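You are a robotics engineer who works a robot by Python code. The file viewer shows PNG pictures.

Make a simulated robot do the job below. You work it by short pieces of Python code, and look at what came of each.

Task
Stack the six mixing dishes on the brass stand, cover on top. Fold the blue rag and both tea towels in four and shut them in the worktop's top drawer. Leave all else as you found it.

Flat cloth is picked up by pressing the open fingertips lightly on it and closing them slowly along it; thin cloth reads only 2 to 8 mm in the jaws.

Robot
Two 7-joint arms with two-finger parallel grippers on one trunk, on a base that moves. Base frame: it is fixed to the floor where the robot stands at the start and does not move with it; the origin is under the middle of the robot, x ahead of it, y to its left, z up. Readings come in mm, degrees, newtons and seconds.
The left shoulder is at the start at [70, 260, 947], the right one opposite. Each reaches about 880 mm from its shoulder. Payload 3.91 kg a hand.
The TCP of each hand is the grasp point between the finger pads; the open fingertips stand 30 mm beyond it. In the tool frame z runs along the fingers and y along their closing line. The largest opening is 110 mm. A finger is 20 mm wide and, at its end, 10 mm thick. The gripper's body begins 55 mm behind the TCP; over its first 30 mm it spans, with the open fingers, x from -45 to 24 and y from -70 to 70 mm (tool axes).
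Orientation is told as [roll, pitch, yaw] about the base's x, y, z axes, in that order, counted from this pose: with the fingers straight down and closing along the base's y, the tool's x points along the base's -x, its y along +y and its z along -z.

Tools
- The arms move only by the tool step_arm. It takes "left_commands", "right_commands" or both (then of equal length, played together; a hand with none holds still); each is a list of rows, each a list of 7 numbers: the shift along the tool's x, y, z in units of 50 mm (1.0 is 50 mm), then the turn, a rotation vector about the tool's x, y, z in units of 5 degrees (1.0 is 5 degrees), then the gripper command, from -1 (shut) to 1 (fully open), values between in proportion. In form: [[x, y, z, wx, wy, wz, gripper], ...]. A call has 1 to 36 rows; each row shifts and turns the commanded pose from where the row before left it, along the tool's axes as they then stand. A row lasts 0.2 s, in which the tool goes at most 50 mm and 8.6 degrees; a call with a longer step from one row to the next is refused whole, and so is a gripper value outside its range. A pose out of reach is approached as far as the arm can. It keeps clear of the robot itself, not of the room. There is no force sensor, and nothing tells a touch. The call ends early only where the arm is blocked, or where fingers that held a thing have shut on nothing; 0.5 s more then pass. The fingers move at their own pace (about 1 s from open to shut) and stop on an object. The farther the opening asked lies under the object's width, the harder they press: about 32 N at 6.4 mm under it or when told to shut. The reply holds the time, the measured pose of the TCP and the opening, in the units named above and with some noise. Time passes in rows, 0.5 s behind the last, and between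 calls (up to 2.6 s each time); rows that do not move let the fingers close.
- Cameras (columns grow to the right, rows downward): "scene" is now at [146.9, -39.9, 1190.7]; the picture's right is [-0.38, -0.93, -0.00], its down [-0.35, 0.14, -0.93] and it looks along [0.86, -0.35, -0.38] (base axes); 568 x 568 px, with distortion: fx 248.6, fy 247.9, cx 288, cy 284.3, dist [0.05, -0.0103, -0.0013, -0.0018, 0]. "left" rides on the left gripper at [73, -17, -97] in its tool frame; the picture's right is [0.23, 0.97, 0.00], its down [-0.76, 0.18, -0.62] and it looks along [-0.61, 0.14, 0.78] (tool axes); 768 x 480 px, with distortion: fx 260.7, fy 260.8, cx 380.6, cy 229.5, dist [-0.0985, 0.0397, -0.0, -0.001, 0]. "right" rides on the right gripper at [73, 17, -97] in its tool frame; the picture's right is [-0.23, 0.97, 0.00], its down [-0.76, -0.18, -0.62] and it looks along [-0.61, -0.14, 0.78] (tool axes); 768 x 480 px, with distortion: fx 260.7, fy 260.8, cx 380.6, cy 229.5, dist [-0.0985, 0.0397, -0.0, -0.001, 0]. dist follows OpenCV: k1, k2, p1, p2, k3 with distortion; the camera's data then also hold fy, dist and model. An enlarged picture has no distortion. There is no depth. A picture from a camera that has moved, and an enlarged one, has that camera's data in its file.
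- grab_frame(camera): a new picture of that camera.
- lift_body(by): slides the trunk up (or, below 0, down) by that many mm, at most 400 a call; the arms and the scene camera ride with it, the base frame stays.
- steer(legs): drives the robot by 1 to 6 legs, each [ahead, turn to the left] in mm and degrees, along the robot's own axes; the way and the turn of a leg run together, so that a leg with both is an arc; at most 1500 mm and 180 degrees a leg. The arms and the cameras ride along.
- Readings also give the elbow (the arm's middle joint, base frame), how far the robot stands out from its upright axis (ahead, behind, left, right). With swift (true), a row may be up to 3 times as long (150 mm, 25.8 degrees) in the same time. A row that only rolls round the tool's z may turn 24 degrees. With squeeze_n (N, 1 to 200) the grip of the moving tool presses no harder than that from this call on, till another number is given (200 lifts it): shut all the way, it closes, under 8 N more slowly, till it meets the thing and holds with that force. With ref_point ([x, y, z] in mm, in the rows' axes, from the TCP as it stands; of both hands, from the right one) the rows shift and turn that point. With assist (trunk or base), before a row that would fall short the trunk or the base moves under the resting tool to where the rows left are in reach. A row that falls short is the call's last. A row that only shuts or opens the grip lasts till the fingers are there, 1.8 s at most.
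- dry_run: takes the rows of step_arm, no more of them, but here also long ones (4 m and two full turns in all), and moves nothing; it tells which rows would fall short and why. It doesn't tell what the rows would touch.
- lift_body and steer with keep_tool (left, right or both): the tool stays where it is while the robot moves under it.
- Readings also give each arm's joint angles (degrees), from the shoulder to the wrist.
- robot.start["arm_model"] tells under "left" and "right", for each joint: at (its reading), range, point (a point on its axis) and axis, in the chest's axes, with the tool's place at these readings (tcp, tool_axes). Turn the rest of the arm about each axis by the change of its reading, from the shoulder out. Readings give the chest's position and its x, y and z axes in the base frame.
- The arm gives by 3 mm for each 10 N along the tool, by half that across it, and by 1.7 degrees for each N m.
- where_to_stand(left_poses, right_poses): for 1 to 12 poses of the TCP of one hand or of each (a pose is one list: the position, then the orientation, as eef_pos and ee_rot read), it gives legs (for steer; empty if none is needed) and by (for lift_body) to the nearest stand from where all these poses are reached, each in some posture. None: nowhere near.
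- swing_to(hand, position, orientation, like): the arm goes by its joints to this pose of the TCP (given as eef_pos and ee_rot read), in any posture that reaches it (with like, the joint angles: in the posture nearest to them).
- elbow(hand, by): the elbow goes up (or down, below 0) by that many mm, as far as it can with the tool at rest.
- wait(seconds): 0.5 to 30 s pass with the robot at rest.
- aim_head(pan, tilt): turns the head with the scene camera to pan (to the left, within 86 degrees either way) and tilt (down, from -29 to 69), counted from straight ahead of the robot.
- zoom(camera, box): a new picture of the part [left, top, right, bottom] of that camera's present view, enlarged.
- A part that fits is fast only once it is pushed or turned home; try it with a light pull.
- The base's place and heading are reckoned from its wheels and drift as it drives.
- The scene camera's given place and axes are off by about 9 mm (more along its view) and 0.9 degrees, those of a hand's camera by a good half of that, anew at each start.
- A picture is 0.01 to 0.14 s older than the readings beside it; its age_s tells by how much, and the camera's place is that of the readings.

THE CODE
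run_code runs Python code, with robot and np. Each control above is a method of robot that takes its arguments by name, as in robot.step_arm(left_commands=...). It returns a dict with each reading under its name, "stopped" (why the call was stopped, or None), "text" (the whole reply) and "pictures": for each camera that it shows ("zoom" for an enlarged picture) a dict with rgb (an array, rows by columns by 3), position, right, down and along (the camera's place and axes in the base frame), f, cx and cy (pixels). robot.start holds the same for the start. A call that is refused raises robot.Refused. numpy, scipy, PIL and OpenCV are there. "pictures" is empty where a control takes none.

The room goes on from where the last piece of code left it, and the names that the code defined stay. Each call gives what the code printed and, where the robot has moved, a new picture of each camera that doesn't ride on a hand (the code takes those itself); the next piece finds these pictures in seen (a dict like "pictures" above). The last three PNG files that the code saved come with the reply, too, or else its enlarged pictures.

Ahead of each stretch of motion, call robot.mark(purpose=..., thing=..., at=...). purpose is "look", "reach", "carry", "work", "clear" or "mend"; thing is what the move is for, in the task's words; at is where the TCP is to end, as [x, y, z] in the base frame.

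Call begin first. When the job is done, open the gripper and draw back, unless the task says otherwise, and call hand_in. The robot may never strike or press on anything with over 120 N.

Request:
begin()

```text
The code runs in /workdir/runs/start0.
clock: 0.0
left_eef_pos: [456.2, -26.4, 1024.1]
left_ee_rot: [0.1, 0.0, -0.1]
left_finger_gap: 110.0
left_joint angles: [157.8, -10.9, -135.3, 84.1, -25.6, 70.9, -159.3]
left_elbow: [229.0, 167.0, 1279.0]
right_eef_pos: [417.7, -475.5, 1001.7]
right_ee_rot: [0.0, 0.1, 0.0]
right_finger_gap: 110.0
right_joint angles: [-11.8, 143.8, 17.1, 97.3, -78.5, 51.4, 117.2]
right_elbow: [163.0, -476.0, 1245.0]
trunk travel left (down, up): [-457.0, 483.0]
robot x, y, heading: [1.6, 1.5, -0.1]
stands out: [510.0, 280.0, 330.0, 560.0]
chest position: [0.1, -0.2, 947.0]
chest axes: [[1.0, 0.0, -0.0001], [0.0, 1.0, 0.0002], [0.0001, -0.0002, 1.0]]
head pan, tilt: [-22.3, 22.2]
at 0 s; pictures: scene
```

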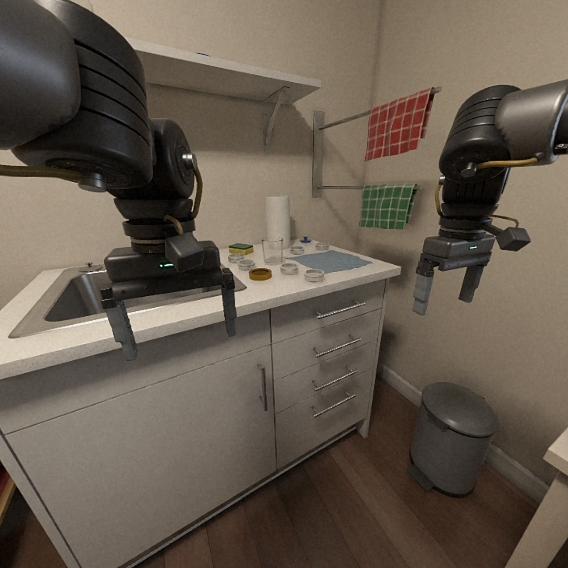

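```python
print(robot.start.keys())
print(robot.start['text'])
print(robot.start['arm_model'])
from PIL import Image
import cv2
def save(p,name):
    Image.fromarray(np.asarray(p['rgb']).astype(np.uint8)).save(name)
z=robot.zoom(camera='scene',box=[210,180,410,320])
print(z['pictures']['zoom'].keys())
print({k:v for k,v in z['pictures']['zoom'].items() if k!='rgb'}, z['pictures']['zoom']['rgb'].shape)
save(z['pictures']['zoom'],'a.png')
z=robot.zoom(camera='scene',box=[290,70,460,240])
save(z['pictures']['zoom'],'b.png')
z=robot.zoom(camera='scene',box=[250,270,420,440])
save(z['pictures']['zoom'],'c.png')
```

```text
dict_keys(['stopped', 'text', 'clock', 'left_eef_pos', 'left_ee_rot', 'left_finger_gap', 'left_joint angles', 'left_elbow', 'right_eef_pos', 'right_ee_rot', 'right_finger_gap', 'right_joint angles', 'right_elbow', 'trunk travel left (down, up)', 'robot x, y, heading', 'stands out', 'chest position', 'chest axes', 'head pan, tilt', 'pictures', 'arm_model'])
clock: 0.0
left_eef_pos: [456.2, -26.4, 1024.1]
left_ee_rot: [0.1, 0.0, -0.1]
left_finger_gap: 110.0
left_joint angles: [157.8, -10.9, -135.3, 84.1, -25.6, 70.9, -159.3]
left_elbow: [229.0, 167.0, 1279.0]
right_eef_pos: [417.7, -475.5, 1001.7]
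right_ee_rot: [0.0, 0.1, 0.0]
right_finger_gap: 110.0
right_joint angles: [-11.8, 143.8, 17.1, 97.3, -78.5, 51.4, 117.2]
right_elbow: [163.0, -476.0, 1245.0]
trunk travel left (down, up): [-457.0, 483.0]
robot x, y, heading: [1.6, 1.5, -0.1]
stands out: [510.0, 280.0, 330.0, 560.0]
chest position: [0.1, -0.2, 947.0]
chest axes: [[1.0, 0.0, -0.0001], [0.0, 1.0, 0.0002], [0.0001, -0.0002, 1.0]]
head pan, tilt: [-22.3, 22.2]
{'left': {'at': [157.84, -10.87, -135.28, 84.15, -25.59, 70.88, -159.26], 'range': [[-66.0, 170.0], [-23.0, 147.0], [-147.0, 147.0], [2.0, 144.0], [-84.0, 84.0], [-115.0, 115.0], [-172.0, 172.0]], 'point': [[69.9, 188.0, 0.0], [69.9, 260.4, 0.0], [111.9, 239.0, 103.3], [228.9, 167.6, 332.1], [387.5, 0.0, 292.7], [456.0, -26.1, 267.3], [455.9, -26.0, 212.3]], 'axis': [[0.0, -1.0, 0.0002], [-0.9262, 0.0001, 0.3771], [-0.3703, 0.1884, -0.9096], [0.7022, 0.6978, -0.1414], [-0.3064, 0.117, -0.9447], [0.3558, 0.9345, 0.0003], [0.0003, -0.0005, 1.0]], 'slides': [False, False, False, False, False, False, False], 'tcp': [455.9, -26.0, 77.3], 'tool_axes': [[-1.0, 0.0018, 0.0003], [0.0018, 1.0, 0.0005], [-0.0003, 0.0005, -1.0]]}, 'right': {'at': [-11.8, 143.82, 17.08, 97.26, -78.52, 51.35, 117.17], 'range': [[-66.0, 170.0], [-23.0, 147.0], [-147.0, 147.0], [2.0, 144.0], [-84.0, 84.0], [-115.0, 115.0], [-172.0, 172.0]], 'point': [[69.9, -187.6, 0.1], [69.9, -259.9, 0.1], [88.6, -326.9, 89.9], [162.4, -475.9, 298.4], [390.0, -421.2, 293.5], [417.7, -475.1, 245.1], [417.6, -475.1, 190.1]], 'axis': [[0.0, -1.0, 0.0002], [-0.9789, 0.0, 0.2043], [0.1649, -0.5901, 0.7903], [-0.1723, 0.7717, 0.6122], [0.2863, -0.5554, 0.7807], [0.8894, 0.4572, -0.0009], [-0.001, 0.0, -1.0]], 'slides': [False, False, False, False, False, False, False], 'tcp': [417.5, -475.1, 55.1], 'tool_axes':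 [[-1.0, -0.0007, 0.001], [-0.0007, 1.0, 0.0], [-0.001, 0.0, -1.0]]}}
dict_keys(['position', 'right', 'down', 'along', 'f', 'cx', 'cy', 'age_s', 'rgb'])
{'position': array([ 146.9,  -39.9, 1190.7]), 'right': array([-3.794e-01, -9.252e-01, -2.000e-04]), 'down': array([-0.3497,  0.1435, -0.9258]), 'along': array([ 0.8566, -0.3512, -0.378 ]), 'f': 711.8, 'cx': 221.8, 'cy': 380.9, 'age_s': 0.119} (568, 568, 3)
at 0 s; pictures: a.png, b.png, c.png
```

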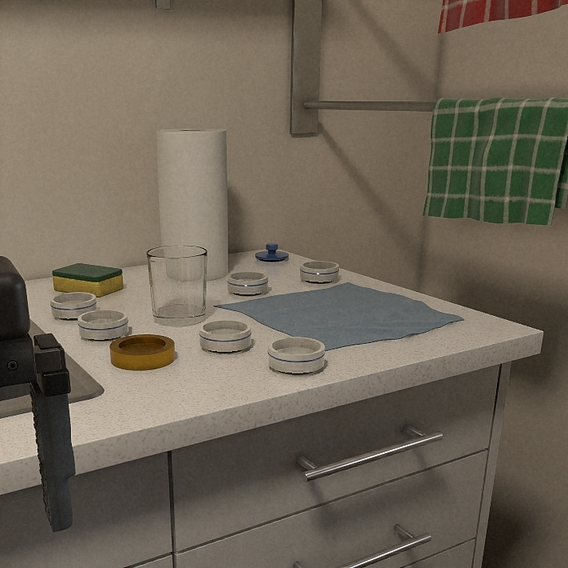

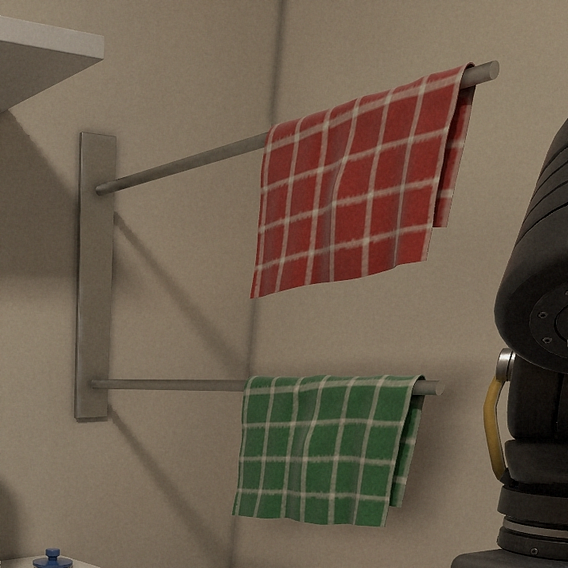

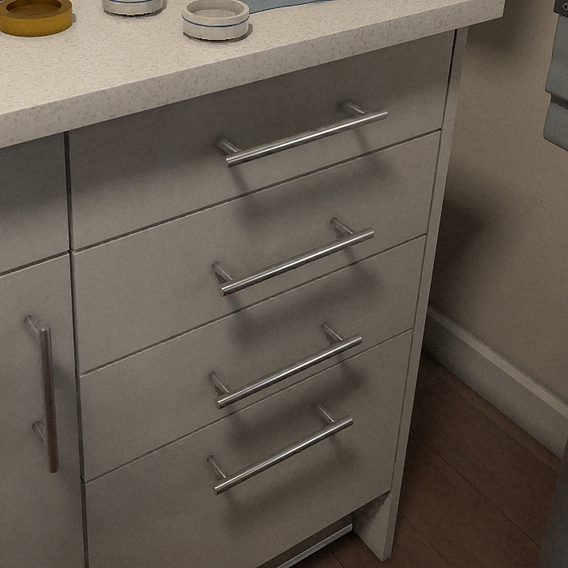

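```python
L=robot.grab_frame(camera='left');R=robot.grab_frame(camera='right')
print(L['text'])
save(L['pictures']['left'],'a.png');save(R['pictures']['right'],'b.png')
print({k:v for k,v in L['pictures']['left'].items() if k!='rgb'})
print({k:v for k,v in robot.start['pictures']['scene'].items() if k!='rgb'})
z=robot.zoom(camera='scene',box=[220,220,340,290])
save(z['pictures']['zoom'],'c.png')
```

```text
taken
{'position': array([ 381.8,  -43.5, 1121.5]), 'right': array([-0.2267,  0.9739,  0.0011]), 'down': array([0.7627, 0.1768, 0.6222]), 'along': array([ 0.6058,  0.1418, -0.7829]), 'f': 260.7, 'cx': 380.6, 'cy': 229.5, 'fy': 260.8, 'dist': array([-0.0985,  0.0397, -0.    , -0.001 ,  0.    ]), 'model': 'radial', 'age_s': 0.126}
{'position': array([ 146.9,  -39.9, 1190.7]), 'right': array([-3.794e-01, -9.252e-01, -2.000e-04]), 'down': array([-0.3497,  0.1435, -0.9258]), 'along': array([ 0.8566, -0.3512, -0.378 ]), 'f': 248.6, 'cx': 288.0, 'cy': 284.3, 'fy': 247.9, 'dist': array([ 0.05  , -0.0103, -0.0013, -0.0018,  0.    ]), 'model': 'radial', 'age_s': 0.119}
at 0 s; pictures: a.png, b.png, c.png
```

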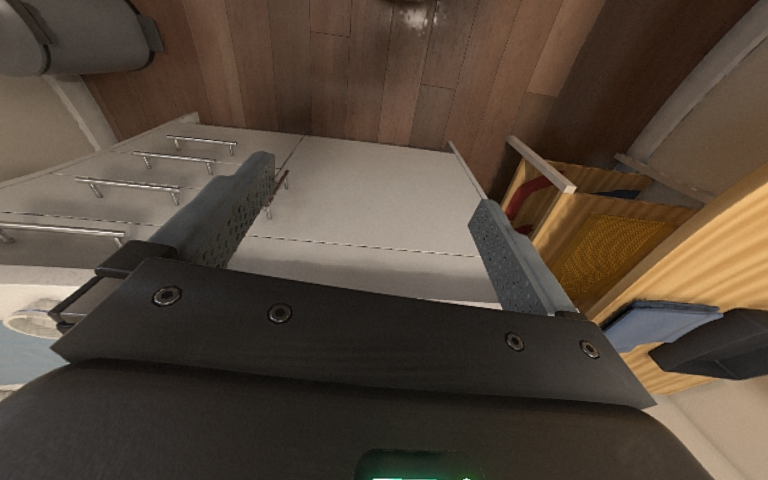

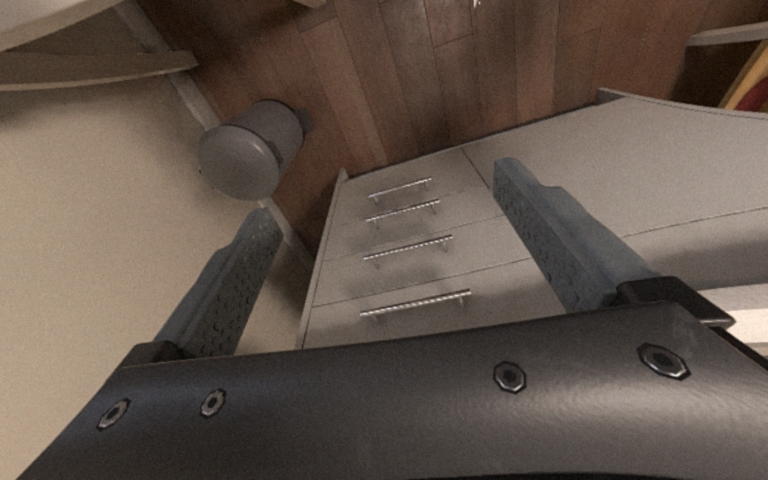

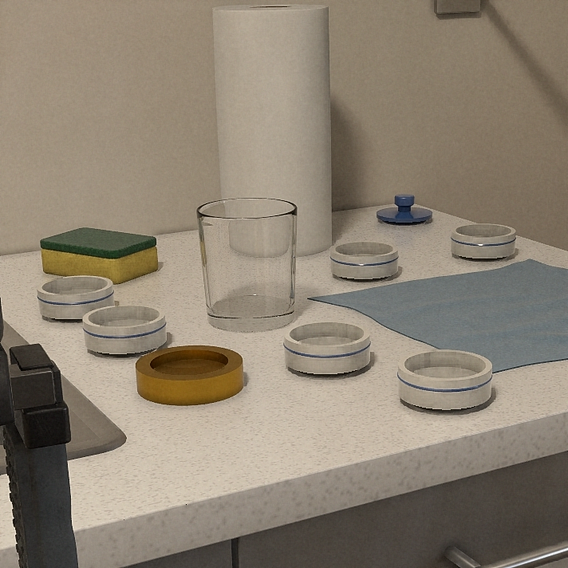

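```python
from scipy.spatial.transform import Rotation as Rot
np.set_printoptions(precision=1,suppress=True,linewidth=160)
def ray(p,u,v):
    fx=p['f'];fy=p.get('fy',fx)
    if 'dist' in p and p['dist'] is not None:
        K=np.array([[fx,0,p['cx']],[0,fy,p['cy']],[0,0,1.]])
        xy=cv2.undistortPointsIter(np.array([[[u,v]]],float),K,np.array(p['dist'],float),None,None,(3,100,1e-9))[0,0]
    else: xy=np.array([(u-p['cx'])/fx,(v-p['cy'])/fy])
    d=xy[0]*np.array(p['right'])+xy[1]*np.array(p['down'])+np.array(p['along'])
    return np.array(p['position'],float),d/np.linalg.norm(d)
def hit(p,u,v,z,ax=2):
    o,d=ray(p,u,v);return o+d*(z-o[ax])/d[ax]
def tri(*obs):
    A=np.zeros((3,3));b=np.zeros(3);rs=[]
    for p,u,v in obs:
        o,d=ray(p,u,v);M=np.eye(3)-np.outer(d,d);A+=M;b+=M@o;rs.append((o,M))
    X=np.linalg.solve(A,b)
    return X,[round(float(np.linalg.norm(M@(X-o))),1) for o,M in rs]
def proj(p,X):
    X=np.atleast_2d(np.array(X,float))-p['position']
    c=np.stack([X@p['right'],X@p['down'],X@p['along']],1)
    fx=p['f'];fy=p.get('fy',fx)
    K=np.array([[fx,0,p['cx']],[0,fy,p['cy']],[0,0,1.]])
    d=np.array(p['dist'],float) if p.get('dist') is not None else np.zeros(5)
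    return cv2.projectPoints(c,np.zeros(3),np.zeros(3),K,d)[0][:,0,:]
def zoom(cam,box,name=None):
    p=robot.zoom(camera=cam,box=box)['pictures']['zoom']
    if name: save(p,name)
    return p
def grab(cam,name=None):
    p=robot.grab_frame(camera=cam)['pictures'][cam]
    if name: save(p,name)
    return p
S0=robot.start['pictures']['scene'];L0=L['pictures']['left'];R0=R['pictures']['right']
Zc=zoom('scene',[250,270,420,440])
Zr=zoom('right',[310,140,520,350],'a.png')
Zl=zoom('left',[0,100,240,340],'b.png')
print(Zr['rgb'].shape)
```

```text
(480, 768, 3)
at 0 s; pictures: a.png, b.png
```

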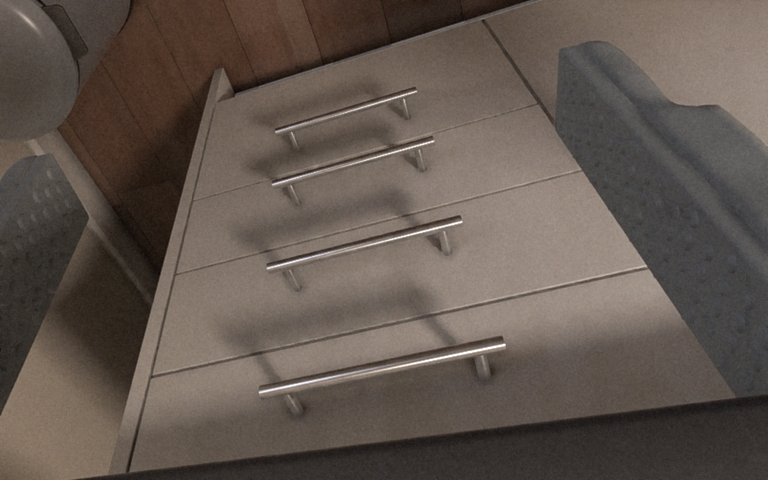

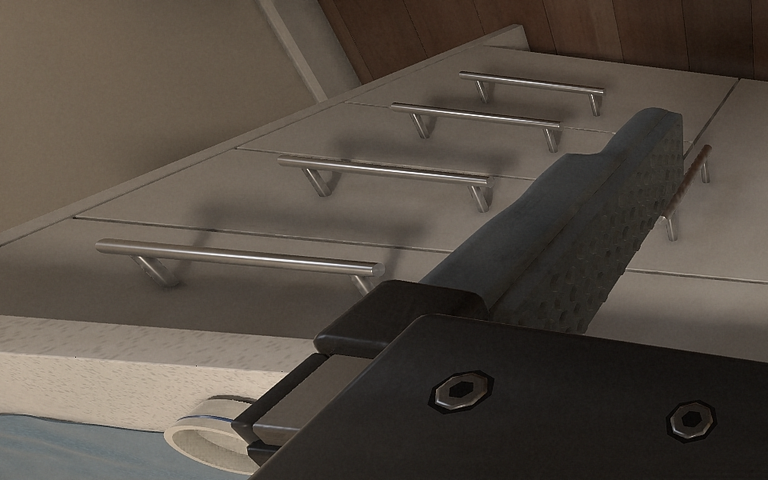

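```python
print('h1 L',tri((Zc,228,161),(Zr,505,343),(Zl,379,270)))
print('h1 R',tri((Zc,387,115),(Zr,260,392),(Zl,97,246)))
print('h2 L',tri((Zc,223,290),(Zr,462,220),(Zl,490,181)))
print('h2 R',tri((Zc,373,233),(Zr,267,268),(Zl,279,160)))
print('h4 L',tri((Zc,216,489),(Zr,416,90),(Zl,603,91)))
print('h4 R',tri((Zc,352,421),(Zr,275,131),(Zl,459,74)))
print('drawer1 bottom right',tri((Zc,441,129),(Zr,151,377),(Zl,74,217)))
print('drawer2 bottom right',tri((Zc,426,234),(Zr,176,274),(Zl,236,149)))
print('leg',tri((Zc,384,559),(Zr,217,70)))
for u,v in [(401,268),(0,366),(270,298),(150,325)]:
    print([hit(S0,u,v,z) for z in (840,860,880)])
```

```text
h1 L (array([ 731.2, -384.8,  811.5]), [7.7, 6.5, 6.0])
h1 R (array([ 753.3, -586.8,  811.3]), [12.7, 7.3, 8.2])
h2 L (array([ 731.5, -386.4,  664.3]), [6.2, 4.5, 5.7])
h2 R (array([ 755.9, -589.9,  662.1]), [10.4, 4.8, 7.7])
h4 L (array([ 732.1, -389.9,  391.9]), [4.6, 2.0, 4.2])
h4 R (array([ 755.9, -593. ,  387.2]), [7.7, 2.4, 5.6])
drawer1 bottom right (array([ 814.4, -726.7,  733.6]), [13.1, 8.1, 9.0])
drawer2 bottom right (array([ 815.6, -728.4,  583.9]), [11.1, 5.3, 7.7])
leg (array([ 836.4, -760.9,  -48.9]), [4.8, 4.8])
[array([ 927.9, -897.8,  840. ]), array([ 883.4, -848.9,  860. ]), array([ 838.9, -800. ,  880. ])]
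[array([756.4, 332.9, 840. ]), array([721.6, 311.7, 860. ]), array([686.9, 290.4, 880. ])]
[array([ 853.6, -265.7,  840. ]), array([ 813.3, -252.8,  860. ]), array([ 773., -240.,  880.])]
[array([816. ,  77.5, 840. ]), array([777.8,  70.8, 860. ]), array([739.7,  64.1, 880. ])]
at 0 s; pictures: none, as the robot has not moved
```

```python
robot.mark(purpose='look',thing='room right of the worktop',at=[417.7,-475.5,1001.7])
r=robot.aim_head(pan=-70,tilt=35)
print(r['text'])
S1=r['pictures'].get('scene') or grab('scene')
```

```text
clock: 1.6
left_eef_pos: [456.2, -26.4, 1024.1]
left_ee_rot: [0.1, 0.0, -0.1]
left_finger_gap: 110.0
left_joint angles: [157.8, -10.9, -135.3, 84.1, -25.6, 70.9, -159.3]
left_elbow: [229.0, 167.0, 1279.0]
right_eef_pos: [417.7, -475.5, 1001.7]
right_ee_rot: [0.0, 0.1, 0.0]
right_finger_gap: 110.0
right_joint angles: [-11.8, 143.8, 17.1, 97.3, -78.5, 51.4, 117.2]
right_elbow: [163.0, -476.0, 1245.0]
trunk travel left (down, up): [-457.0, 483.0]
robot x, y, heading: [1.6, 1.5, -0.1]
stands out: [510.0, 280.0, 330.0, 560.0]
chest position: [0.1, -0.2, 947.0]
chest axes: [[1.0, 0.0, -0.0001], [0.0, 1.0, 0.0002], [0.0001, -0.0002, 1.0]]
head pan, tilt: [-70.0, 34.9]
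at 2 s; pictures: scene
```

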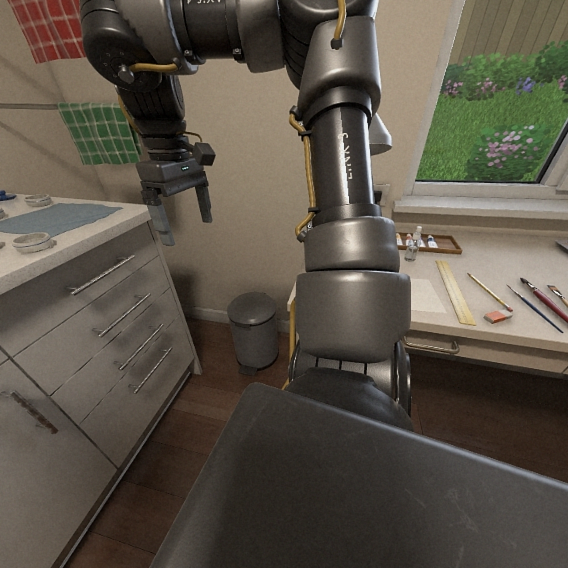

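```python
print({k:v for k,v in S1.items() if k!='rgb'})
print('desk corner',tri((S0,544,459),(S1,288,303)), hit(S0,544,459,750),hit(S1,288,303,750))
print('desk leg foot',hit(R0,196,62,0),hit(R0,192,52,0))
print('bin base',[hit(S0,u,v,0) for u,v in [(411,470),(430,488),(455,497),(473,490)]])
print('bin pedal',hit(S0,408,470,20),hit(R0,313,120,20))
print('bin top',tri((S0,459,408),(R0,238,163)))
print('skirting',[hit(S0,u,v,0) for u,v in [(382,380),(415,404),(500,470),(540,500)]])
print('skirting R',[hit(R0,u,v,0) for u,v in [(135,0),(210,100),(313,262)]])
print('cab leg',hit(S0,366,437,0),hit(R0,345,168,0),hit(S1,201,374,0),hit(L0,197,111,0))
print('cab leg left',hit(L0,450,140,0),hit(R0,600,88,0))
Z=zoom('scene',[0,0,190,190],'a.png')
Z=zoom('scene',[0,130,200,330],'b.png')
```

```text
{'position': array([  83.9,  -92.9, 1168. ]), 'right': array([-0.9, -0.3,  0. ]), 'down': array([-0.2,  0.5, -0.8]), 'along': array([ 0.3, -0.8, -0.6]), 'f': 248.6, 'cx': 288.0, 'cy': 284.3, 'fy': 247.9, 'dist': array([ 0.1, -0. , -0. , -0. ,  0. ]), 'model': 'radial', 'age_s': 0.112}
desk corner (array([ 255.7, -560.5,  752.1]), [6.8, 6.8]) [ 254.6 -552.6  750. ] [ 259.2 -573.4  750. ]
desk leg foot [  269.1 -1142.4     0. ] [  239.  -1136.4     0. ]
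bin base [array([ 620.1, -823.2,    0. ]), array([ 539.9, -840.4,    0. ]), array([ 480.8, -906.3,    0. ]), array([ 471. , -998.7,    0. ])]
bin pedal [ 616.9 -797.9   20. ] [ 569.7 -789.8   20. ]
bin top (array([ 574.6, -961.3,  350.2]), [11.4, 11.4])
skirting [array([ 1091.9, -1085.7,     0. ]), array([  875.1, -1129.2,     0. ]), array([  479.7, -1187.1,     0. ]), array([  352. , -1210.4,     0. ])]
skirting R [array([   85.9, -1218.1,     0. ]), array([  396.6, -1170.9,     0. ]), array([ 1346.8, -1107.9,     0. ])]
cab leg [ 816.2 -737.8    0. ] [ 809.9 -732.5    0. ] [ 805.5 -712.1    0. ] [ 805.5 -732.9    0. ]
cab leg left [693.2 342.6  -0. ] [697.8 347.    0. ]
at 2 s; pictures: a.png, b.png
```

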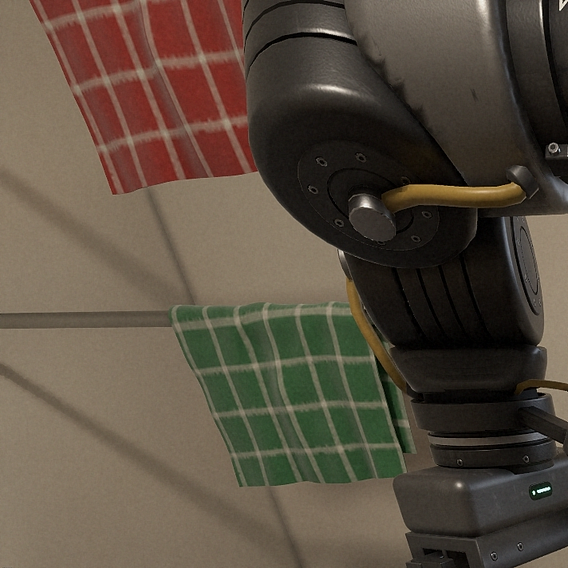

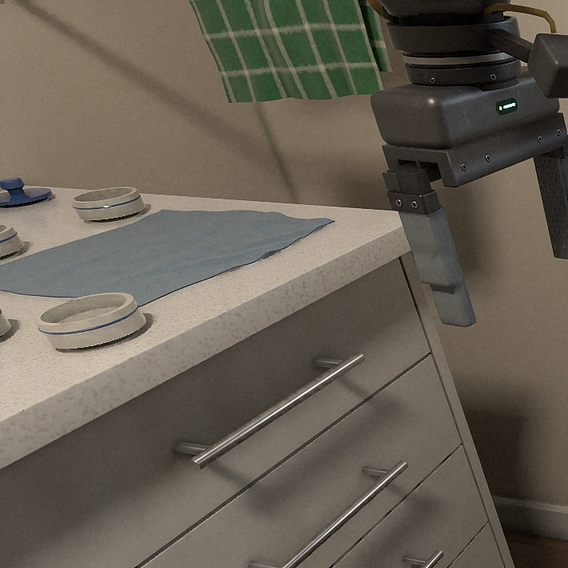

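```python
np.set_printoptions(precision=3,suppress=True,linewidth=160)
def topview(p,z,xr,yr,s=1.0,name=None,grid=50):
    xs=np.arange(xr[1],xr[0],-1/s);ys=np.arange(yr[1],yr[0],-1/s)
    X,Y=np.meshgrid(xs,ys,indexing='ij')
    P=np.stack([X.ravel(),Y.ravel(),np.full(X.size,float(z))],1)
    c=P-p['position'];a=c@p['right'];b=c@p['down'];w=c@p['along']
    x=a/w;y=b/w
    if p.get('dist') is not None:
        k1,k2,p1,p2,k3=p['dist'];r2=x*x+y*y;f=1+k1*r2+k2*r2*r2
        x,y=x*f+2*p1*x*y+p2*(r2+2*x*x),y*f+p1*(r2+2*y*y)+2*p2*x*y
        w=np.where(r2>4,-1,w)
    u=p['f']*x+p['cx'];v=p.get('fy',p['f'])*y+p['cy'];u[w<=0]=-99
    im=cv2.remap(np.asarray(p['rgb']).astype(np.uint8),u.reshape(X.shape).astype(np.float32),v.reshape(X.shape).astype(np.float32),cv2.INTER_CUBIC)
    if grid:
        ov=im.copy()
        for gx in range(int(np.ceil(xr[0]/grid))*grid,int(xr[1]),grid):
            r_=int(round((xr[1]-gx)*s));cv2.line(ov,(0,r_),(im.shape[1],r_),(255,255,0),1);cv2.putText(im,str(gx),(0,r_-2),0,0.4,(255,0,0),1)
        for gy in range(int(np.ceil(yr[0]/grid))*grid,int(yr[1]),grid):
            c_=int(round((yr[1]-gy)*s));cv2.line(ov,(c_,0),(c_,im.shape[0]),(255,255,0),1);cv2.putText(im,str(gy),(c_+1,10),0,0.35,(255,0,0),1)
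        im=cv2.addWeighted(im,0.8,ov,0.2,0)
    if name: Image.fromarray(im).save(name)
    return im
Z0=z['pictures']['zoom']
topview(S0,900,(680,1450),(-850,0),1.0,'a.png')
for n,(u,v) in dict(stand=(190,363),d1=(75,287),d2=(124,317),d3=(327,335),d4=(445,364),d5=(364,250),d6=(483,232)).items():
    print(n,hit(Z0,u,v,920))
print('cover',hit(Z0,404,216,905),'glass',hit(Z0,251,318,900),'roll',hit(Z0,280,245,900))
print('dish w',hit(Z0,398,364,920)-hit(Z0,492,364,920))
```

```text
stand [ 896.104 -248.841  920.   ]
d1 [1120.031 -214.056  920.   ]
d2 [1019.757 -232.06   920.   ]
d3 [ 917.978 -360.696  920.   ]
d4 [ 827.136 -411.258  920.   ]
d5 [1144.839 -492.825  920.   ]
d6 [1167.429 -633.963  920.   ]
cover [1326.585 -623.972  905.   ] glass [1041.277 -343.421  900.   ] roll [1270.969 -454.804  900.   ]
dish w [24.678 60.082  0.   ]
at 2 s; pictures: a.png
```

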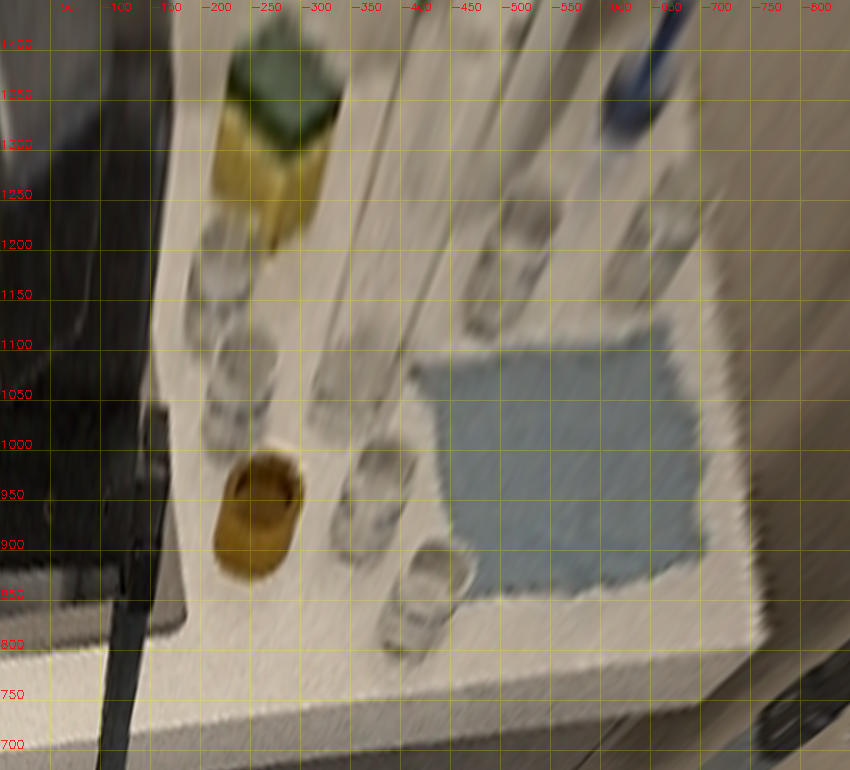

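```python
np.set_printoptions(precision=1,suppress=True,linewidth=160)
th=np.radians(6.0);U=np.array([np.cos(th),np.sin(th),0]);V=np.array([-np.sin(th),np.cos(th),0]);C0=np.array([800,-760,0.])
def cab(X): X=np.array(X,float)-C0;return np.array([X@U,X@V,X[2]])
def hitpl(p,u,v,P,n):
    o,d=ray(p,u,v);return o+d*((np.array(P)-o)@n)/(d@n)
print('wall foot',cab(hit(Z0,100,243,900)),cab(hit(Z0,420,203,900)))
for n,(u,v) in dict(top=(321,127),low=(320,187),shelf=(322,80)).items():
    X=hitpl(S0,u,v,C0+600*U,U);print(n,X,cab(X))
zt=hitpl(S0,321,127,C0+595*U,U)[2];zl=hitpl(S0,320,187,C0+595*U,U)[2]
for u,v in [(370,112),(432,91),(439,90)]: X=hit(S0,u,v,zt);print('toprod',X,cab(X))
print('green tl',tri((S0,364,185),(S1,59,102)),'green bl',tri((S0,359,226),(S1,80,165)),'red bl',tri((S0,364,161),(S1,37,64)))
robot.mark(purpose='look',thing='floor and base in front of the worktop',at=[417.7,-475.5,1001.7])
r=robot.aim_head(pan=-15,tilt=62)
S2=r['pictures']['scene']
```

```text
wall foot [596.9 415.1 900. ] [609.6  12.7 900. ]
top [1399.8 -726.7 1432.4] [ 600.   -29.6 1432.4]
low [1401.  -737.8 1166.8] [ 600.   -40.7 1166.8]
shelf [1399.1 -720.4 1608.3] [ 600.   -23.3 1608.3]
toprod [1086.3 -762.5 1431.4] [ 284.5  -32.4 1431.4]
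toprod [ 833.8 -780.6 1431.4] [  31.4  -24.  1431.4]
toprod [ 820.8 -792.8 1431.4] [  17.3  -34.8 1431.4]
green tl (array([1139.5, -814.8, 1172.4]), [5.1, 5.1]) green bl (array([ 955.8, -669.5, 1025.4]), [7.8, 7.8]) red bl (array([1130. , -793.2, 1264. ]), [7.4, 7.4])
Traceback (most recent call last):
  File "code8", line 15, in <module>
    S2=r['pictures']['scene']
       ~~~~~~~~~~~~~^^^^^^^^^
KeyError: 'scene'
at 3 s; pictures: scene
```

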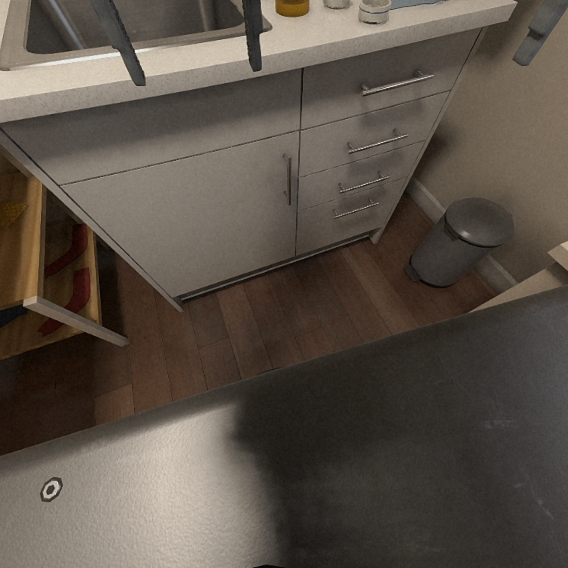

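```python
S2=seen['scene']
from scipy.optimize import least_squares
AM=robot.start['arm_model']
R00=np.diag([-1.,1,-1])
def rpy2R(rpy): return Rot.from_euler('xyz',rpy,degrees=True).as_matrix()@R00
def R2rpy(R): return Rot.from_matrix(R@R00.T).as_euler('xyz',degrees=True)
def axR(a,t):
    a=np.array(a,float);a/=np.linalg.norm(a);K=np.array([[0,-a[2],a[1]],[a[2],0,-a[0]],[-a[1],a[0],0]]);return np.eye(3)+np.sin(t)*K+(1-np.cos(t))*K@K
def fk(h,q,pts=False):
    m=AM[h];R=np.eye(3);t=np.zeros(3);P=[]
    for i in range(7):
        p=np.array(m['point'][i]);P.append(R@p+t)
        Ri=axR(m['axis'][i],np.radians(q[i]-m['at'][i]));t=R@(p-Ri@p)+t;R=R@Ri
    tcp=R@np.array(m['tcp'])+t;Rt=R@np.array(m['tool_axes']).T
    return (tcp,Rt,P) if pts else (tcp,Rt)
def Rz(d): return axR([0,0,1],np.radians(d))
def ik(h,p,R,stand,q0=None,n=1,margin=3,w=0.02):
    x,y,hd,zc=stand;Rc=Rz(hd);pc=Rc.T@(np.array(p,float)-[x,y,zc]);Rr=Rc.T@R
    rg=np.array(AM[h]['range']);lo=rg[:,0]+margin;hi=rg[:,1]-margin;out=[]
    rs=np.random.RandomState(1)
    for k in range(n):
        s=np.clip(np.array(q0 if q0 is not None else AM[h]['at'],float),lo+.1,hi-.1) if k==0 else rs.uniform(lo,hi)
        def f(q):
            a,b=fk(h,q);return np.r_[a-pc,200*Rot.from_matrix(b@Rr.T).as_rotvec(),w*(q-s)]
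        r=least_squares(f,s,bounds=(lo,hi),max_nfev=60)
        out.append((np.linalg.norm(r.fun[:6]),r.x))
    return out if n>1 else out[0]
for h in ('left','right'):
    a,b,P=fk(h,np.zeros(7),True);print(h,a,b,np.array(P))
print(robot.where_to_stand(right_poses=[[1326,-624,940,0,-35,0],[896,-249,1070,0,-35,0],[830,-411,935,0,0,0]]))
```

```text
left [  70.3  260.1 -878.1] [[-1.  0.  0.]
 [ 0.  1. -0.]
 [-0. -0. -1.]] [[  69.9  188.     0. ]
 [  69.9  260.4   -0. ]
 [  70.   260.4 -113.6]
 [ 101.1  260.3 -378.5]
 [  70.2  260.3 -610.5]
 [  70.1  260.3 -688.1]
 [  70.2  260.2 -743.1]]
right [  70.  -260.1 -878. ] [[-1. -0.  0.]
 [-0.  1. -0.]
 [-0. -0. -1.]] [[  69.9 -187.6    0.1]
 [  69.9 -259.9    0.1]
 [  69.9 -260.  -113.5]
 [ 100.9 -260.  -378.4]
 [  70.  -260.  -610.4]
 [  69.9 -260.1 -688. ]
 [  70.  -260.1 -743. ]]
{'stopped': None, 'text': 'legs: [[0.0, -39.8], [585.8, 0.0], [0.0, 54.8]]\nby: 100.0', 'legs': [[0.0, -39.8], [585.8, 0.0], [0.0, 54.8]], 'by': 100.0, 'pictures': {}}
at 3 s; pictures: scene
```

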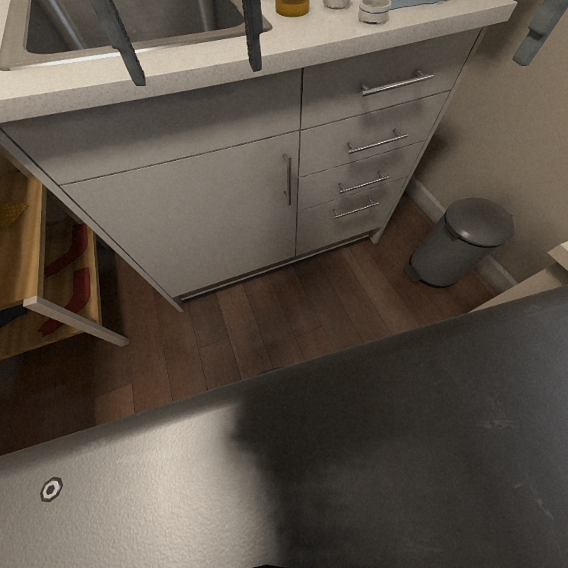

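```python
for h in ('left','right'):
    m=AM[h];print(h)
    for i in range(7):
        q=np.zeros(7);a,b=fk(h,q);q[i]=10;a2,b2=fk(h,q);print(i,Rot.from_matrix(b2@b.T).as_rotvec()/np.radians(10))
def marg(h,q):
    rg=np.array(AM[h]['range']);return np.minimum(q-rg[:,0],rg[:,1]-q).min()
st=(440,-310,10,1250)
for nm,p,rpy in [('stand',(896,-249,960),(0,0,20)),('d6',(1167,-634,937),(0,0,0)),('d1',(1120,-214,937),(0,0,20)),('cover',(1326,-624,940),(0,-40,0))]:
    print(nm)
    for e,q in ik('right',p,rpy2R(rpy),st,n=8):
        if e<3: print('  ',q,round(marg('right',q)),fk('right',q,True)[2][3])
```

```text
left
0 [-0. -1.  0.]
1 [1. 0. 0.]
2 [-0.  0.  1.]
3 [-0. -1.  0.]
4 [ 1. -0.  0.]
5 [-0. -1.  0.]
6 [-0.  0.  1.]
right
0 [ 0. -1.  0.]
1 [-1. -0. -0.]
2 [ 0. -0. -1.]
3 [ 0. -1.  0.]
4 [-1. -0. -0.]
5 [ 0. -1.  0.]
6 [ 0. -0. -1.]
stand
   [ 119.   -11.  -139.9  104.7  -30.9   16.  -169. ] 3 [ 403.2 -168.3  157.4]
d6
   [  54.1   12.4   25.    53.8  -37.4 -112.    20.8] 3 [ 383.4 -354.1 -192.3]
   [  91.5    9.5  121.2   33.2   72.8   26.7 -126.5] 11 [ 439.  -348.8   -6.4]
d1
   [ 62.  -20.  -13.9  34.7  20.7 -99.1  -6.5] 3 [ 395.9 -123.5 -138.9]
cover
   [ 64.1  22.8 -17.2  28.  -29.9 -44.   36.6] 26 [ 399.7 -398.4 -127.3]
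   [  81.3   10.   103.9   16.    40.4   -4.1 -109.8] 14 [ 432.1 -355.4  -62.6]
   [ 71.   24.6 -40.7  20.5 -37.7 -30.1  56.3] 19 [ 410.8 -399.3  -92.3]
at 3 s; pictures: none, as the robot has not moved
```

```python
ZM={}
for h in ('left','right'):
    a,b,P=fk(h,np.zeros(7),True);sg=1 if h=='left' else -1
    ax=np.array([[0,-1,0],[sg,0,0],[0,0,sg],[0,-1,0],[sg,0,0],[0,-1,0],[0,0,sg]],float)
    ZM[h]=(np.array(P),ax,a,R00.copy())
def fkJ(h,q):
    P0,ax,tcp,Rt=ZM[h];R=np.eye(3);t=np.zeros(3);P=np.zeros((7,3));A=np.zeros((7,3))
    for i in range(7):
        p=P0[i];P[i]=R@p+t;A[i]=R@ax[i]
        Ri=cv2.Rodrigues(ax[i]*np.radians(q[i]))[0];t=R@(p-Ri@p)+t;R=R@Ri
    x=R@tcp+t
    J=np.vstack([np.cross(A,x-P).T,200*A.T])
    return x,R@Rt,J,P
def ik2(h,p,R,stand,q0,it=60,center=0.0,margin=1):
    x,y,hd,zc=stand;Rc=Rz(hd);pc=Rc.T@(np.array(p,float)-[x,y,zc]);Rr=Rc.T@R
    rg=np.array(AM[h]['range']);lo=rg[:,0]+margin;hi=rg[:,1]-margin;q=np.clip(np.array(q0,float),lo,hi)
    for k in range(it):
        a,b,J,P=fkJ(h,q);e=np.r_[pc-a,200*cv2.Rodrigues(Rr@b.T)[0].ravel()]
        n=np.linalg.norm(e)
        if n<0.3 and (center==0 or k>it-15): break
        if n>120: e=e*120/n
        g=np.zeros(7)
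        if center and k<it-15: g=center*(1/(q-rg[:,0]+3)**2-1/(rg[:,1]-q+3)**2)*10;g=np.clip(g,-.08,.08)
        free=np.ones(7,bool)
        for _ in range(3):
            Jf=J*free;Ji=Jf.T@np.linalg.inv(Jf@Jf.T+30*np.eye(6));dq=np.degrees(Ji@e+(np.eye(7)-Ji@Jf)@(g*free))
            bad=((q+dq<lo)|(q+dq>hi))&free&((q<=lo+1e-6)|(q>=hi-1e-6))
            if not bad.any(): break
            free&=~bad
        m=np.abs(dq).max()
        if m>25: dq*=25/m
        q=np.clip(q+dq,lo,hi)
    a,b,J,P=fkJ(h,q);e=np.r_[pc-a,200*cv2.Rodrigues(Rr@b.T)[0].ravel()]
    return np.linalg.norm(e),q,(Rc@P.T).T+[x,y,zc]
seedsR=dict(down=[40,15,0,60,0,-90,0],up=[140,10,120,80,60,50,-140],upneg=[140,10,-120,80,-60,50,140],alt=[-12,140,17,90,-70,50,110],out=[60,60,60,70,-40,-60,0],out2=[40,90,20,70,-70,-10,60])
T=[('stand',(896,-249,960),(0,0,20)),('standhi',(896,-249,1100),(0,0,20)),('d4',(827,-411,937),(0,0,20)),('d6',(1167,-634,937),(0,0,0)),('d1',(1120,-214,937),(0,0,20)),('cover',(1326,-624,940),(0,-40,0)),('rag',(890,-705,930),(0,0,0))]
for zc in (950,1100,1250,1400):
    print('zc',zc)
    for nm,p,rpy in T:
        s=''
        for k,q0 in seedsR.items():
            e,q,P=ik2('right',p,rpy2R(rpy),(440,-310,10,zc),q0,center=3)
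            if e<2: s+=f'\n      {k} {np.round(q).astype(int)} m{marg("right",q):.0f} elb{np.round(P[3]).astype(int)}'
        print('  ',nm,s)
```

```text
zc 950
   stand 
      upneg [ 139    1 -109   92  -70   49  171] m1 elb[ 801 -489 1231]
   standhi 
      upneg [ 159  -12 -135   70  -64   82  152] m11 elb[ 687 -430 1284]
   d4 
   d6 
   d1 
      down [ 100  -19   14   12  -27 -114   36] m1 elb[ 879 -380 1040]
   cover 
      down [ 83  15   6  40  -4 -84  -3] m31 elb[ 932 -591  938]
      up [ 113   14  141   23   45   37 -142] m6 elb[ 911 -601 1071]
      upneg [ 113   18 -145   23  -44   37  128] m2 elb[ 912 -592 1072]
      out [ 85  18   4  36 -26 -81  18] m34 elb[ 929 -611  952]
   rag 
      alt [ -5 139   8 117 -63  42 144] m8 elb[ 651 -787 1234]
      out2 [ -5 139   8 117 -63  42 144] m8 elb[ 651 -787 1234]
zc 1100
   stand 
   standhi 
      upneg [ 137    2 -107   93  -73   46  171] m1 elb[ 814 -491 1370]
   d4 
   d6 
      up [ 112    9  136   48   66   49 -139] m11 elb[ 914 -575 1218]
      upneg [ 112   23 -146   45  -70   47  120] m1 elb[ 910 -625 1211]
   d1 
      down [  79  -22  -22   27   49 -114  -31] m1 elb[ 868 -344 1062]
      out [  79  -22  -22   27   49 -114  -31] m1 elb[ 868 -344 1062]
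   cover 
      down [ 66  14  10  48  -6 -75  -2] m37 elb[ 913 -590  981]
      up [  98    5  108   31   52    0 -122] m28 elb[ 931 -552 1144]
      upneg [  98   28 -107   33  -50    3  110] m31 elb[ 920 -646 1140]
      out [ 68  20   3  44 -30 -71  24] m42 elb[ 913 -621  998]
      out2 [ 78  27 -25  32 -52 -51  57] m30 elb[ 918 -653 1058]
   rag 
      upneg [ 144   69 -138  125  -83   16  150] m1 elb[ 723 -874 1213]
      alt [-21 126  10 126 -58  18 151] m18 elb[ 715 -834 1300]
      out2 [-21 126  10 126 -58  18 151] m18 elb[ 715 -834 1300]
zc 1250
   stand 
   standhi 
   d4 
   d6 
      down [  51   14   11   59   -1 -111   -7] m4 elb[ 870 -595 1043]
      up [  94    9  128   39   66   32 -134] m18 elb[ 933 -571 1256]
      upneg [  94   26 -129   38  -68   31  117] m16 elb[ 925 -634 1254]
      out [  51   14    8   59    8 -111  -13] m4 elb[ 870 -597 1044]
      out2 [  94   26 -129   38  -68   31  117] m16 elb[ 925 -634 1253]
   d1 
      down [  61  -18  -10   38   -2 -100   12] m5 elb[ 854 -374 1103]
      out [ 63 -17  -5  34 -23 -99  31] m6 elb[ 864 -382 1114]
   cover 
      down [ 59  14  10  36  -7 -56  -1] m34 elb[ 894 -594 1087]
      up [  83   10  115   19   39    1 -120] m17 elb[ 928 -583 1191]
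      upneg [  83   24 -109   24  -35    5  111] m22 elb[ 924 -620 1194]
      out [ 60  18   0  33 -18 -52  16] m31 elb[ 896 -615 1096]
      out2 [ 64  23 -17  28 -30 -44  37] m26 elb[ 903 -633 1123]
   rag 
      upneg [ 101   73 -116  120  -75   -5  146] m9 elb[ 749 -879 1262]
      alt [-49 123  12 122 -44  -1 149] m17 elb[ 787 -830 1366]
      out2 [-50 123  13 122 -45  -2 149] m16 elb[ 786 -833 1364]
zc 1400
   stand 
      down [  20   -8  -38   92   16 -114   13] m1 elb[ 690 -460 1058]
      upneg [  80    0 -112   86  -67   -9  166] m6 elb[ 914 -462 1320]
      out [  18  -11  -30   93   -1 -113   22] m2 elb[ 674 -446 1056]
   standhi 
   d4 
      upneg [  75   23 -116  116  -67  -26  171] m1 elb[ 913 -612 1292]
   d6 
      down [ 49  14  11  34  -4 -85  -4] m30 elb[ 863 -598 1184]
      out [ 51  17   9  30 -23 -82  14] m28 elb[ 869 -614 1197]
      out2 [ 52  17   9  28 -26 -81  17] m26 elb[ 871 -617 1201]
   d1 
   cover 
   rag 
      down [   3    6   29  107    9 -113  -28] m2 elb[ 613 -600 1028]
      upneg [  68   67 -105  104  -56  -17  133] m28 elb[ 768 -858 1326]
      out [   6    2   36  107   -4 -113  -23] m2 elb[ 622 -577 1027]
at 3 s; pictures: none, as the robot has not moved
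```

```python
def Rty(tilt,yaw,roll=0): return rpy2R([0,-tilt,yaw])@Rz(roll)
def show(h,nm,p,R,st,q0=None,center=3):
    e,q,P=ik2(h,p,R,st,q0 if q0 is not None else [30,10,0,70,0,-70,0],center=center)
    print(f'  {h[0]} {nm:10s} e{e:5.1f} {np.round(q).astype(int)} m{marg(h,q):.0f} elb{np.round(P[3]).astype(int)}')
    return q
for st in [(430,-290,6,1250),(430,-290,6,1350)]:
    print(st)
    for h,nm,p,t,y in [('right','stand',(896,-249,960),30,35),('right','standhi',(896,-249,1100),30,35),('right','standhi',(896,-249,1100),40,35),('right','d4',(827,-411,935),30,20),('right','d4hi',(827,-411,1080),30,20),('right','d3',(918,-361,935),30,20),('right','d5',(1145,-493,935),30,5),('right','d6',(1167,-634,935),30,-5),('right','cover',(1326,-624,940),45,-5),
      ('left','stand',(896,-249,960),30,-20),('left','standhi',(896,-249,1050),30,-20),('left','d1',(1120,-214,935),30,-12),('left','d2',(1020,-232,935),30,-15)]:
        show(h,nm,p,Rty(t,y),st)
show('left','park',(150,380,880),Rty(0,-70),(0,0,0,1327))
show('left','park',(200,330,1000),Rty(20,-30),(0,0,0,1327))
show('right','ready',(330,-200,1080),Rty(35,10),(0,0,0,1327))
```

```text
(430, -290, 6, 1250)
  r stand      e  0.0 [  25   -1  -46  121   21 -111    1] m4 elb[ 699 -494  915]
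  r standhi    e 74.8 [  20  -14  -26  130   -6 -114    5] m1 elb[ 668 -422  918]
  r standhi    e 29.3 [  22  -22  -21  132  -16 -114    6] m1 elb[ 664 -374  938]
  r d4         e  7.1 [   1    4  -22  143    0 -113    9] m1 elb[ 563 -556  872]
  r d4hi       e101.7 [  10  -22    0  143  -24 -114    1] m1 elb[ 602 -391  910]
  r d3         e  0.0 [  17    7  -33  127   15 -109    7] m6 elb[ 664 -558  896]
  r d5         e  0.0 [ 36   1   2  86  -1 -92   0] m23 elb[ 772 -521  961]
  r d6         e  0.0 [ 39   8  15  79  -7 -89   0] m26 elb[ 790 -576  979]
  r cover      e  1.0 [ 69  11   6  12   0 -37  -2] m10 elb[ 890 -580 1148]
  l stand      e  0.0 [  26   -1  -49  119   19 -111    9] m4 elb[661 -37 921]
  l standhi    e 58.3 [  20  -10  -31  126   -6 -114   13] m1 elb[630 -92 911]
  l d1         e  0.0 [ 43 -13 -19  70  -8 -84  14] m10 elb[ 751  -91 1001]
  l d2         e  0.0 [ 30 -10 -31  95   9 -96   4] m13 elb[689 -85 944]
(430, -290, 6, 1350)
  r stand      e  0.0 [ 11  -2 -38 112   7 -93   4] m21 elb[ 621 -499  985]
  r standhi    e 25.4 [  16  -14  -25  124  -11 -114    8] m1 elb[ 642 -425 1008]
  r standhi    e  0.0 [  26    1  -48  128   19 -107    5] m8 elb[ 709 -508 1019]
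  r d4         e  0.0 [ -8  14 -28 132   4 -90  15] m12 elb[ 514 -623  980]
  r d4hi       e 36.3 [   1  -22    2  143  -27 -114   -1] m1 elb[ 546 -398  999]
  r d3         e  0.0 [  6   5 -28 116   6 -90   9] m25 elb[ 594 -556  977]
  r d5         e  0.0 [ 31   3   1  76 -11 -76  11] m26 elb[ 748 -539 1042]
  r d6         e  0.0 [ 34  10  13  68 -11 -73   7] m33 elb[ 767 -588 1060]
  r cover      e 40.9 [ 54  10   8  28   0 -38  -1] m26 elb[ 852 -576 1158]
  l stand      e  0.0 [ 15   0 -44 110   6 -93  14] m22 elb[593 -35 990]
  l standhi    e  0.0 [  25   -1  -49  118   18 -109    9] m6 elb[ 653  -37 1016]
  l d1         e  0.0 [ 41  -9 -27  57 -16 -68  27] m14 elb[ 745  -67 1090]
  l d2         e  0.0 [ 25  -7 -30  85  -9 -80  20] m16 elb[ 663  -65 1024]
  l park       e  0.0 [ -36    3   17  142   35 -111 -116] m2 elb[-128  287 1004]
  l park       e101.4 [ -25    3   12  143   59 -114  -92] m1 elb[-60 290 971]
  r ready      e256.2 [ -27    3    1  143  -10 -114    6] m1 elb[ -72 -278  975]
at 3 s; pictures: none, as the robot has not moved
```

```python
# vectorised sampling: q1..q4 random, solve q5,q6 for wanted tool z
def vrot(ax,a):
    return Rot.from_rotvec(np.outer(np.radians(a),ax)).as_matrix()
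h='right';P0,ax,tcp,_=ZM[h];rg=np.array(AM[h]['range']);N=1500000;rs=np.random.RandomState(0)
Q=rs.uniform(rg[:4,0]+4,rg[:4,1]-4,(N,4))
Rr=np.tile(np.eye(3),(N,1,1));t=np.zeros((N,3))
for i in range(4):
    Ri=vrot(ax[i],Q[:,i]);t=np.einsum('nij,nj->ni',Rr,P0[i]-Ri@P0[i])+t;Rr=Rr@Ri
W5=np.einsum('nij,j->ni',Rr,P0[4])+t
keep=(W5[:,0]>150);Q=Q[keep];Rr=Rr[keep];W5=W5[keep]
def solve56(zd):
    zl=np.einsum('nji,nj->ni',Rr,zd) # wanted tool z in forearm frame; zero pose z=(0,0,-1)
    out=[]
    for br in (0,1):
        q6=np.degrees(np.arcsin(np.clip(zl[:,0],-1,1)))
        if br: q6=np.sign(q6)*180-q6
        c=np.cos(np.radians(q6))
        q5=np.degrees(np.arctan2(-zl[:,1]/c,-zl[:,2]/c))
        ok=(abs(q5)<80)&(abs(q6)<111)
        d5=np.stack([0*q5,-np.sin(np.radians(q5)),-np.cos(np.radians(q5))],1)
        X=W5+77.6*np.einsum('nij,nj->ni',Rr,d5)+190*zd
        out.append((X[ok],Q[ok],q5[ok],q6[ok]))
    return [np.concatenate([o[i] for o in out]) for i in range(4)]
import matplotlib;matplotlib.use('Agg');import matplotlib.pyplot as plt
fig,axs=plt.subplots(3,5,figsize=(20,13))
for r_,tilt in enumerate((0,20,35)):
    rad=W5[:,:2]-[70,-260];rad/=np.linalg.norm(rad,axis=1)[:,None]
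    zd=np.c_[rad*np.sin(np.radians(tilt)),-np.cos(np.radians(tilt))*np.ones(len(rad))]
    X,q,q5,q6=solve56(zd)
    fam=np.where(q[:,1]>90,0,np.where(q[:,2]>70,1,np.where(q[:,2]<-70,2,3)))
    for c_,dz in enumerate((130,-15,-165,-315,-465)):
        a=axs[r_,c_];s=abs(X[:,2]-dz)<20
        for f,col in enumerate('rgbk'):
            k=s&(fam==f);a.plot(-X[k,1],X[k,0],col+'.',ms=2,alpha=.5)
        a.set_title(f'tilt {tilt} tcp-chest {dz}');a.set_xlim(-400,900);a.set_ylim(100,950);a.grid();a.set_aspect('equal')
plt.tight_layout();plt.savefig('a.png',dpi=80)
```

```text
Traceback (most recent call last):
  File "code13", line 25, in <module>
    import matplotlib;matplotlib.use('Agg');import matplotlib.pyplot as plt
    ^^^^^^^^^^^^^^^^^
ModuleNotFoundError: No module named 'matplotlib'
at 3 s; pictures: none, as the robot has not moved
```

```python
rows=[]
for r_,tilt in enumerate((0,20,35)):
    rad=W5[:,:2]-[70,-260];rad/=np.linalg.norm(rad,axis=1)[:,None]
    zd=np.c_[rad*np.sin(np.radians(tilt)),-np.cos(np.radians(tilt))*np.ones(len(rad))]
    X,q,q5,q6=solve56(zd)
    fam=np.where(q[:,1]>90,0,np.where(q[:,2]>70,1,np.where(q[:,2]<-70,2,3)))
    row=[]
    for c_,dz in enumerate((130,-15,-165,-315,-465)):
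        im=np.full((300,400,3),255,np.uint8);s=abs(X[:,2]-dz)<20
        for g in range(-400,900,200): cv2.line(im,(int((g+400)*.3),0),(int((g+400)*.3),300),(200,200,200))
        for g in range(0,1000,200): cv2.line(im,(0,int(300-g*.3)),(400,int(300-g*.3)),(200,200,200))
        cols=[(255,0,0),(0,170,0),(0,0,255),(0,0,0)]
        for x,f in zip(X[s],fam[s]): cv2.circle(im,(int((-x[1]+400)*.3),int(300-x[0]*.3)),1,cols[f],-1)
        cv2.circle(im,(int(660*.3),int(300-21)),4,(255,0,255),-1)
        cv2.putText(im,f'tilt {tilt} tcp-chest {dz}',(5,15),0,.5,(0,0,0));row.append(im)
    rows.append(np.hstack(row))
Image.fromarray(np.vstack(rows)).save('a.png')
```

```text
at 3 s; pictures: a.png
```

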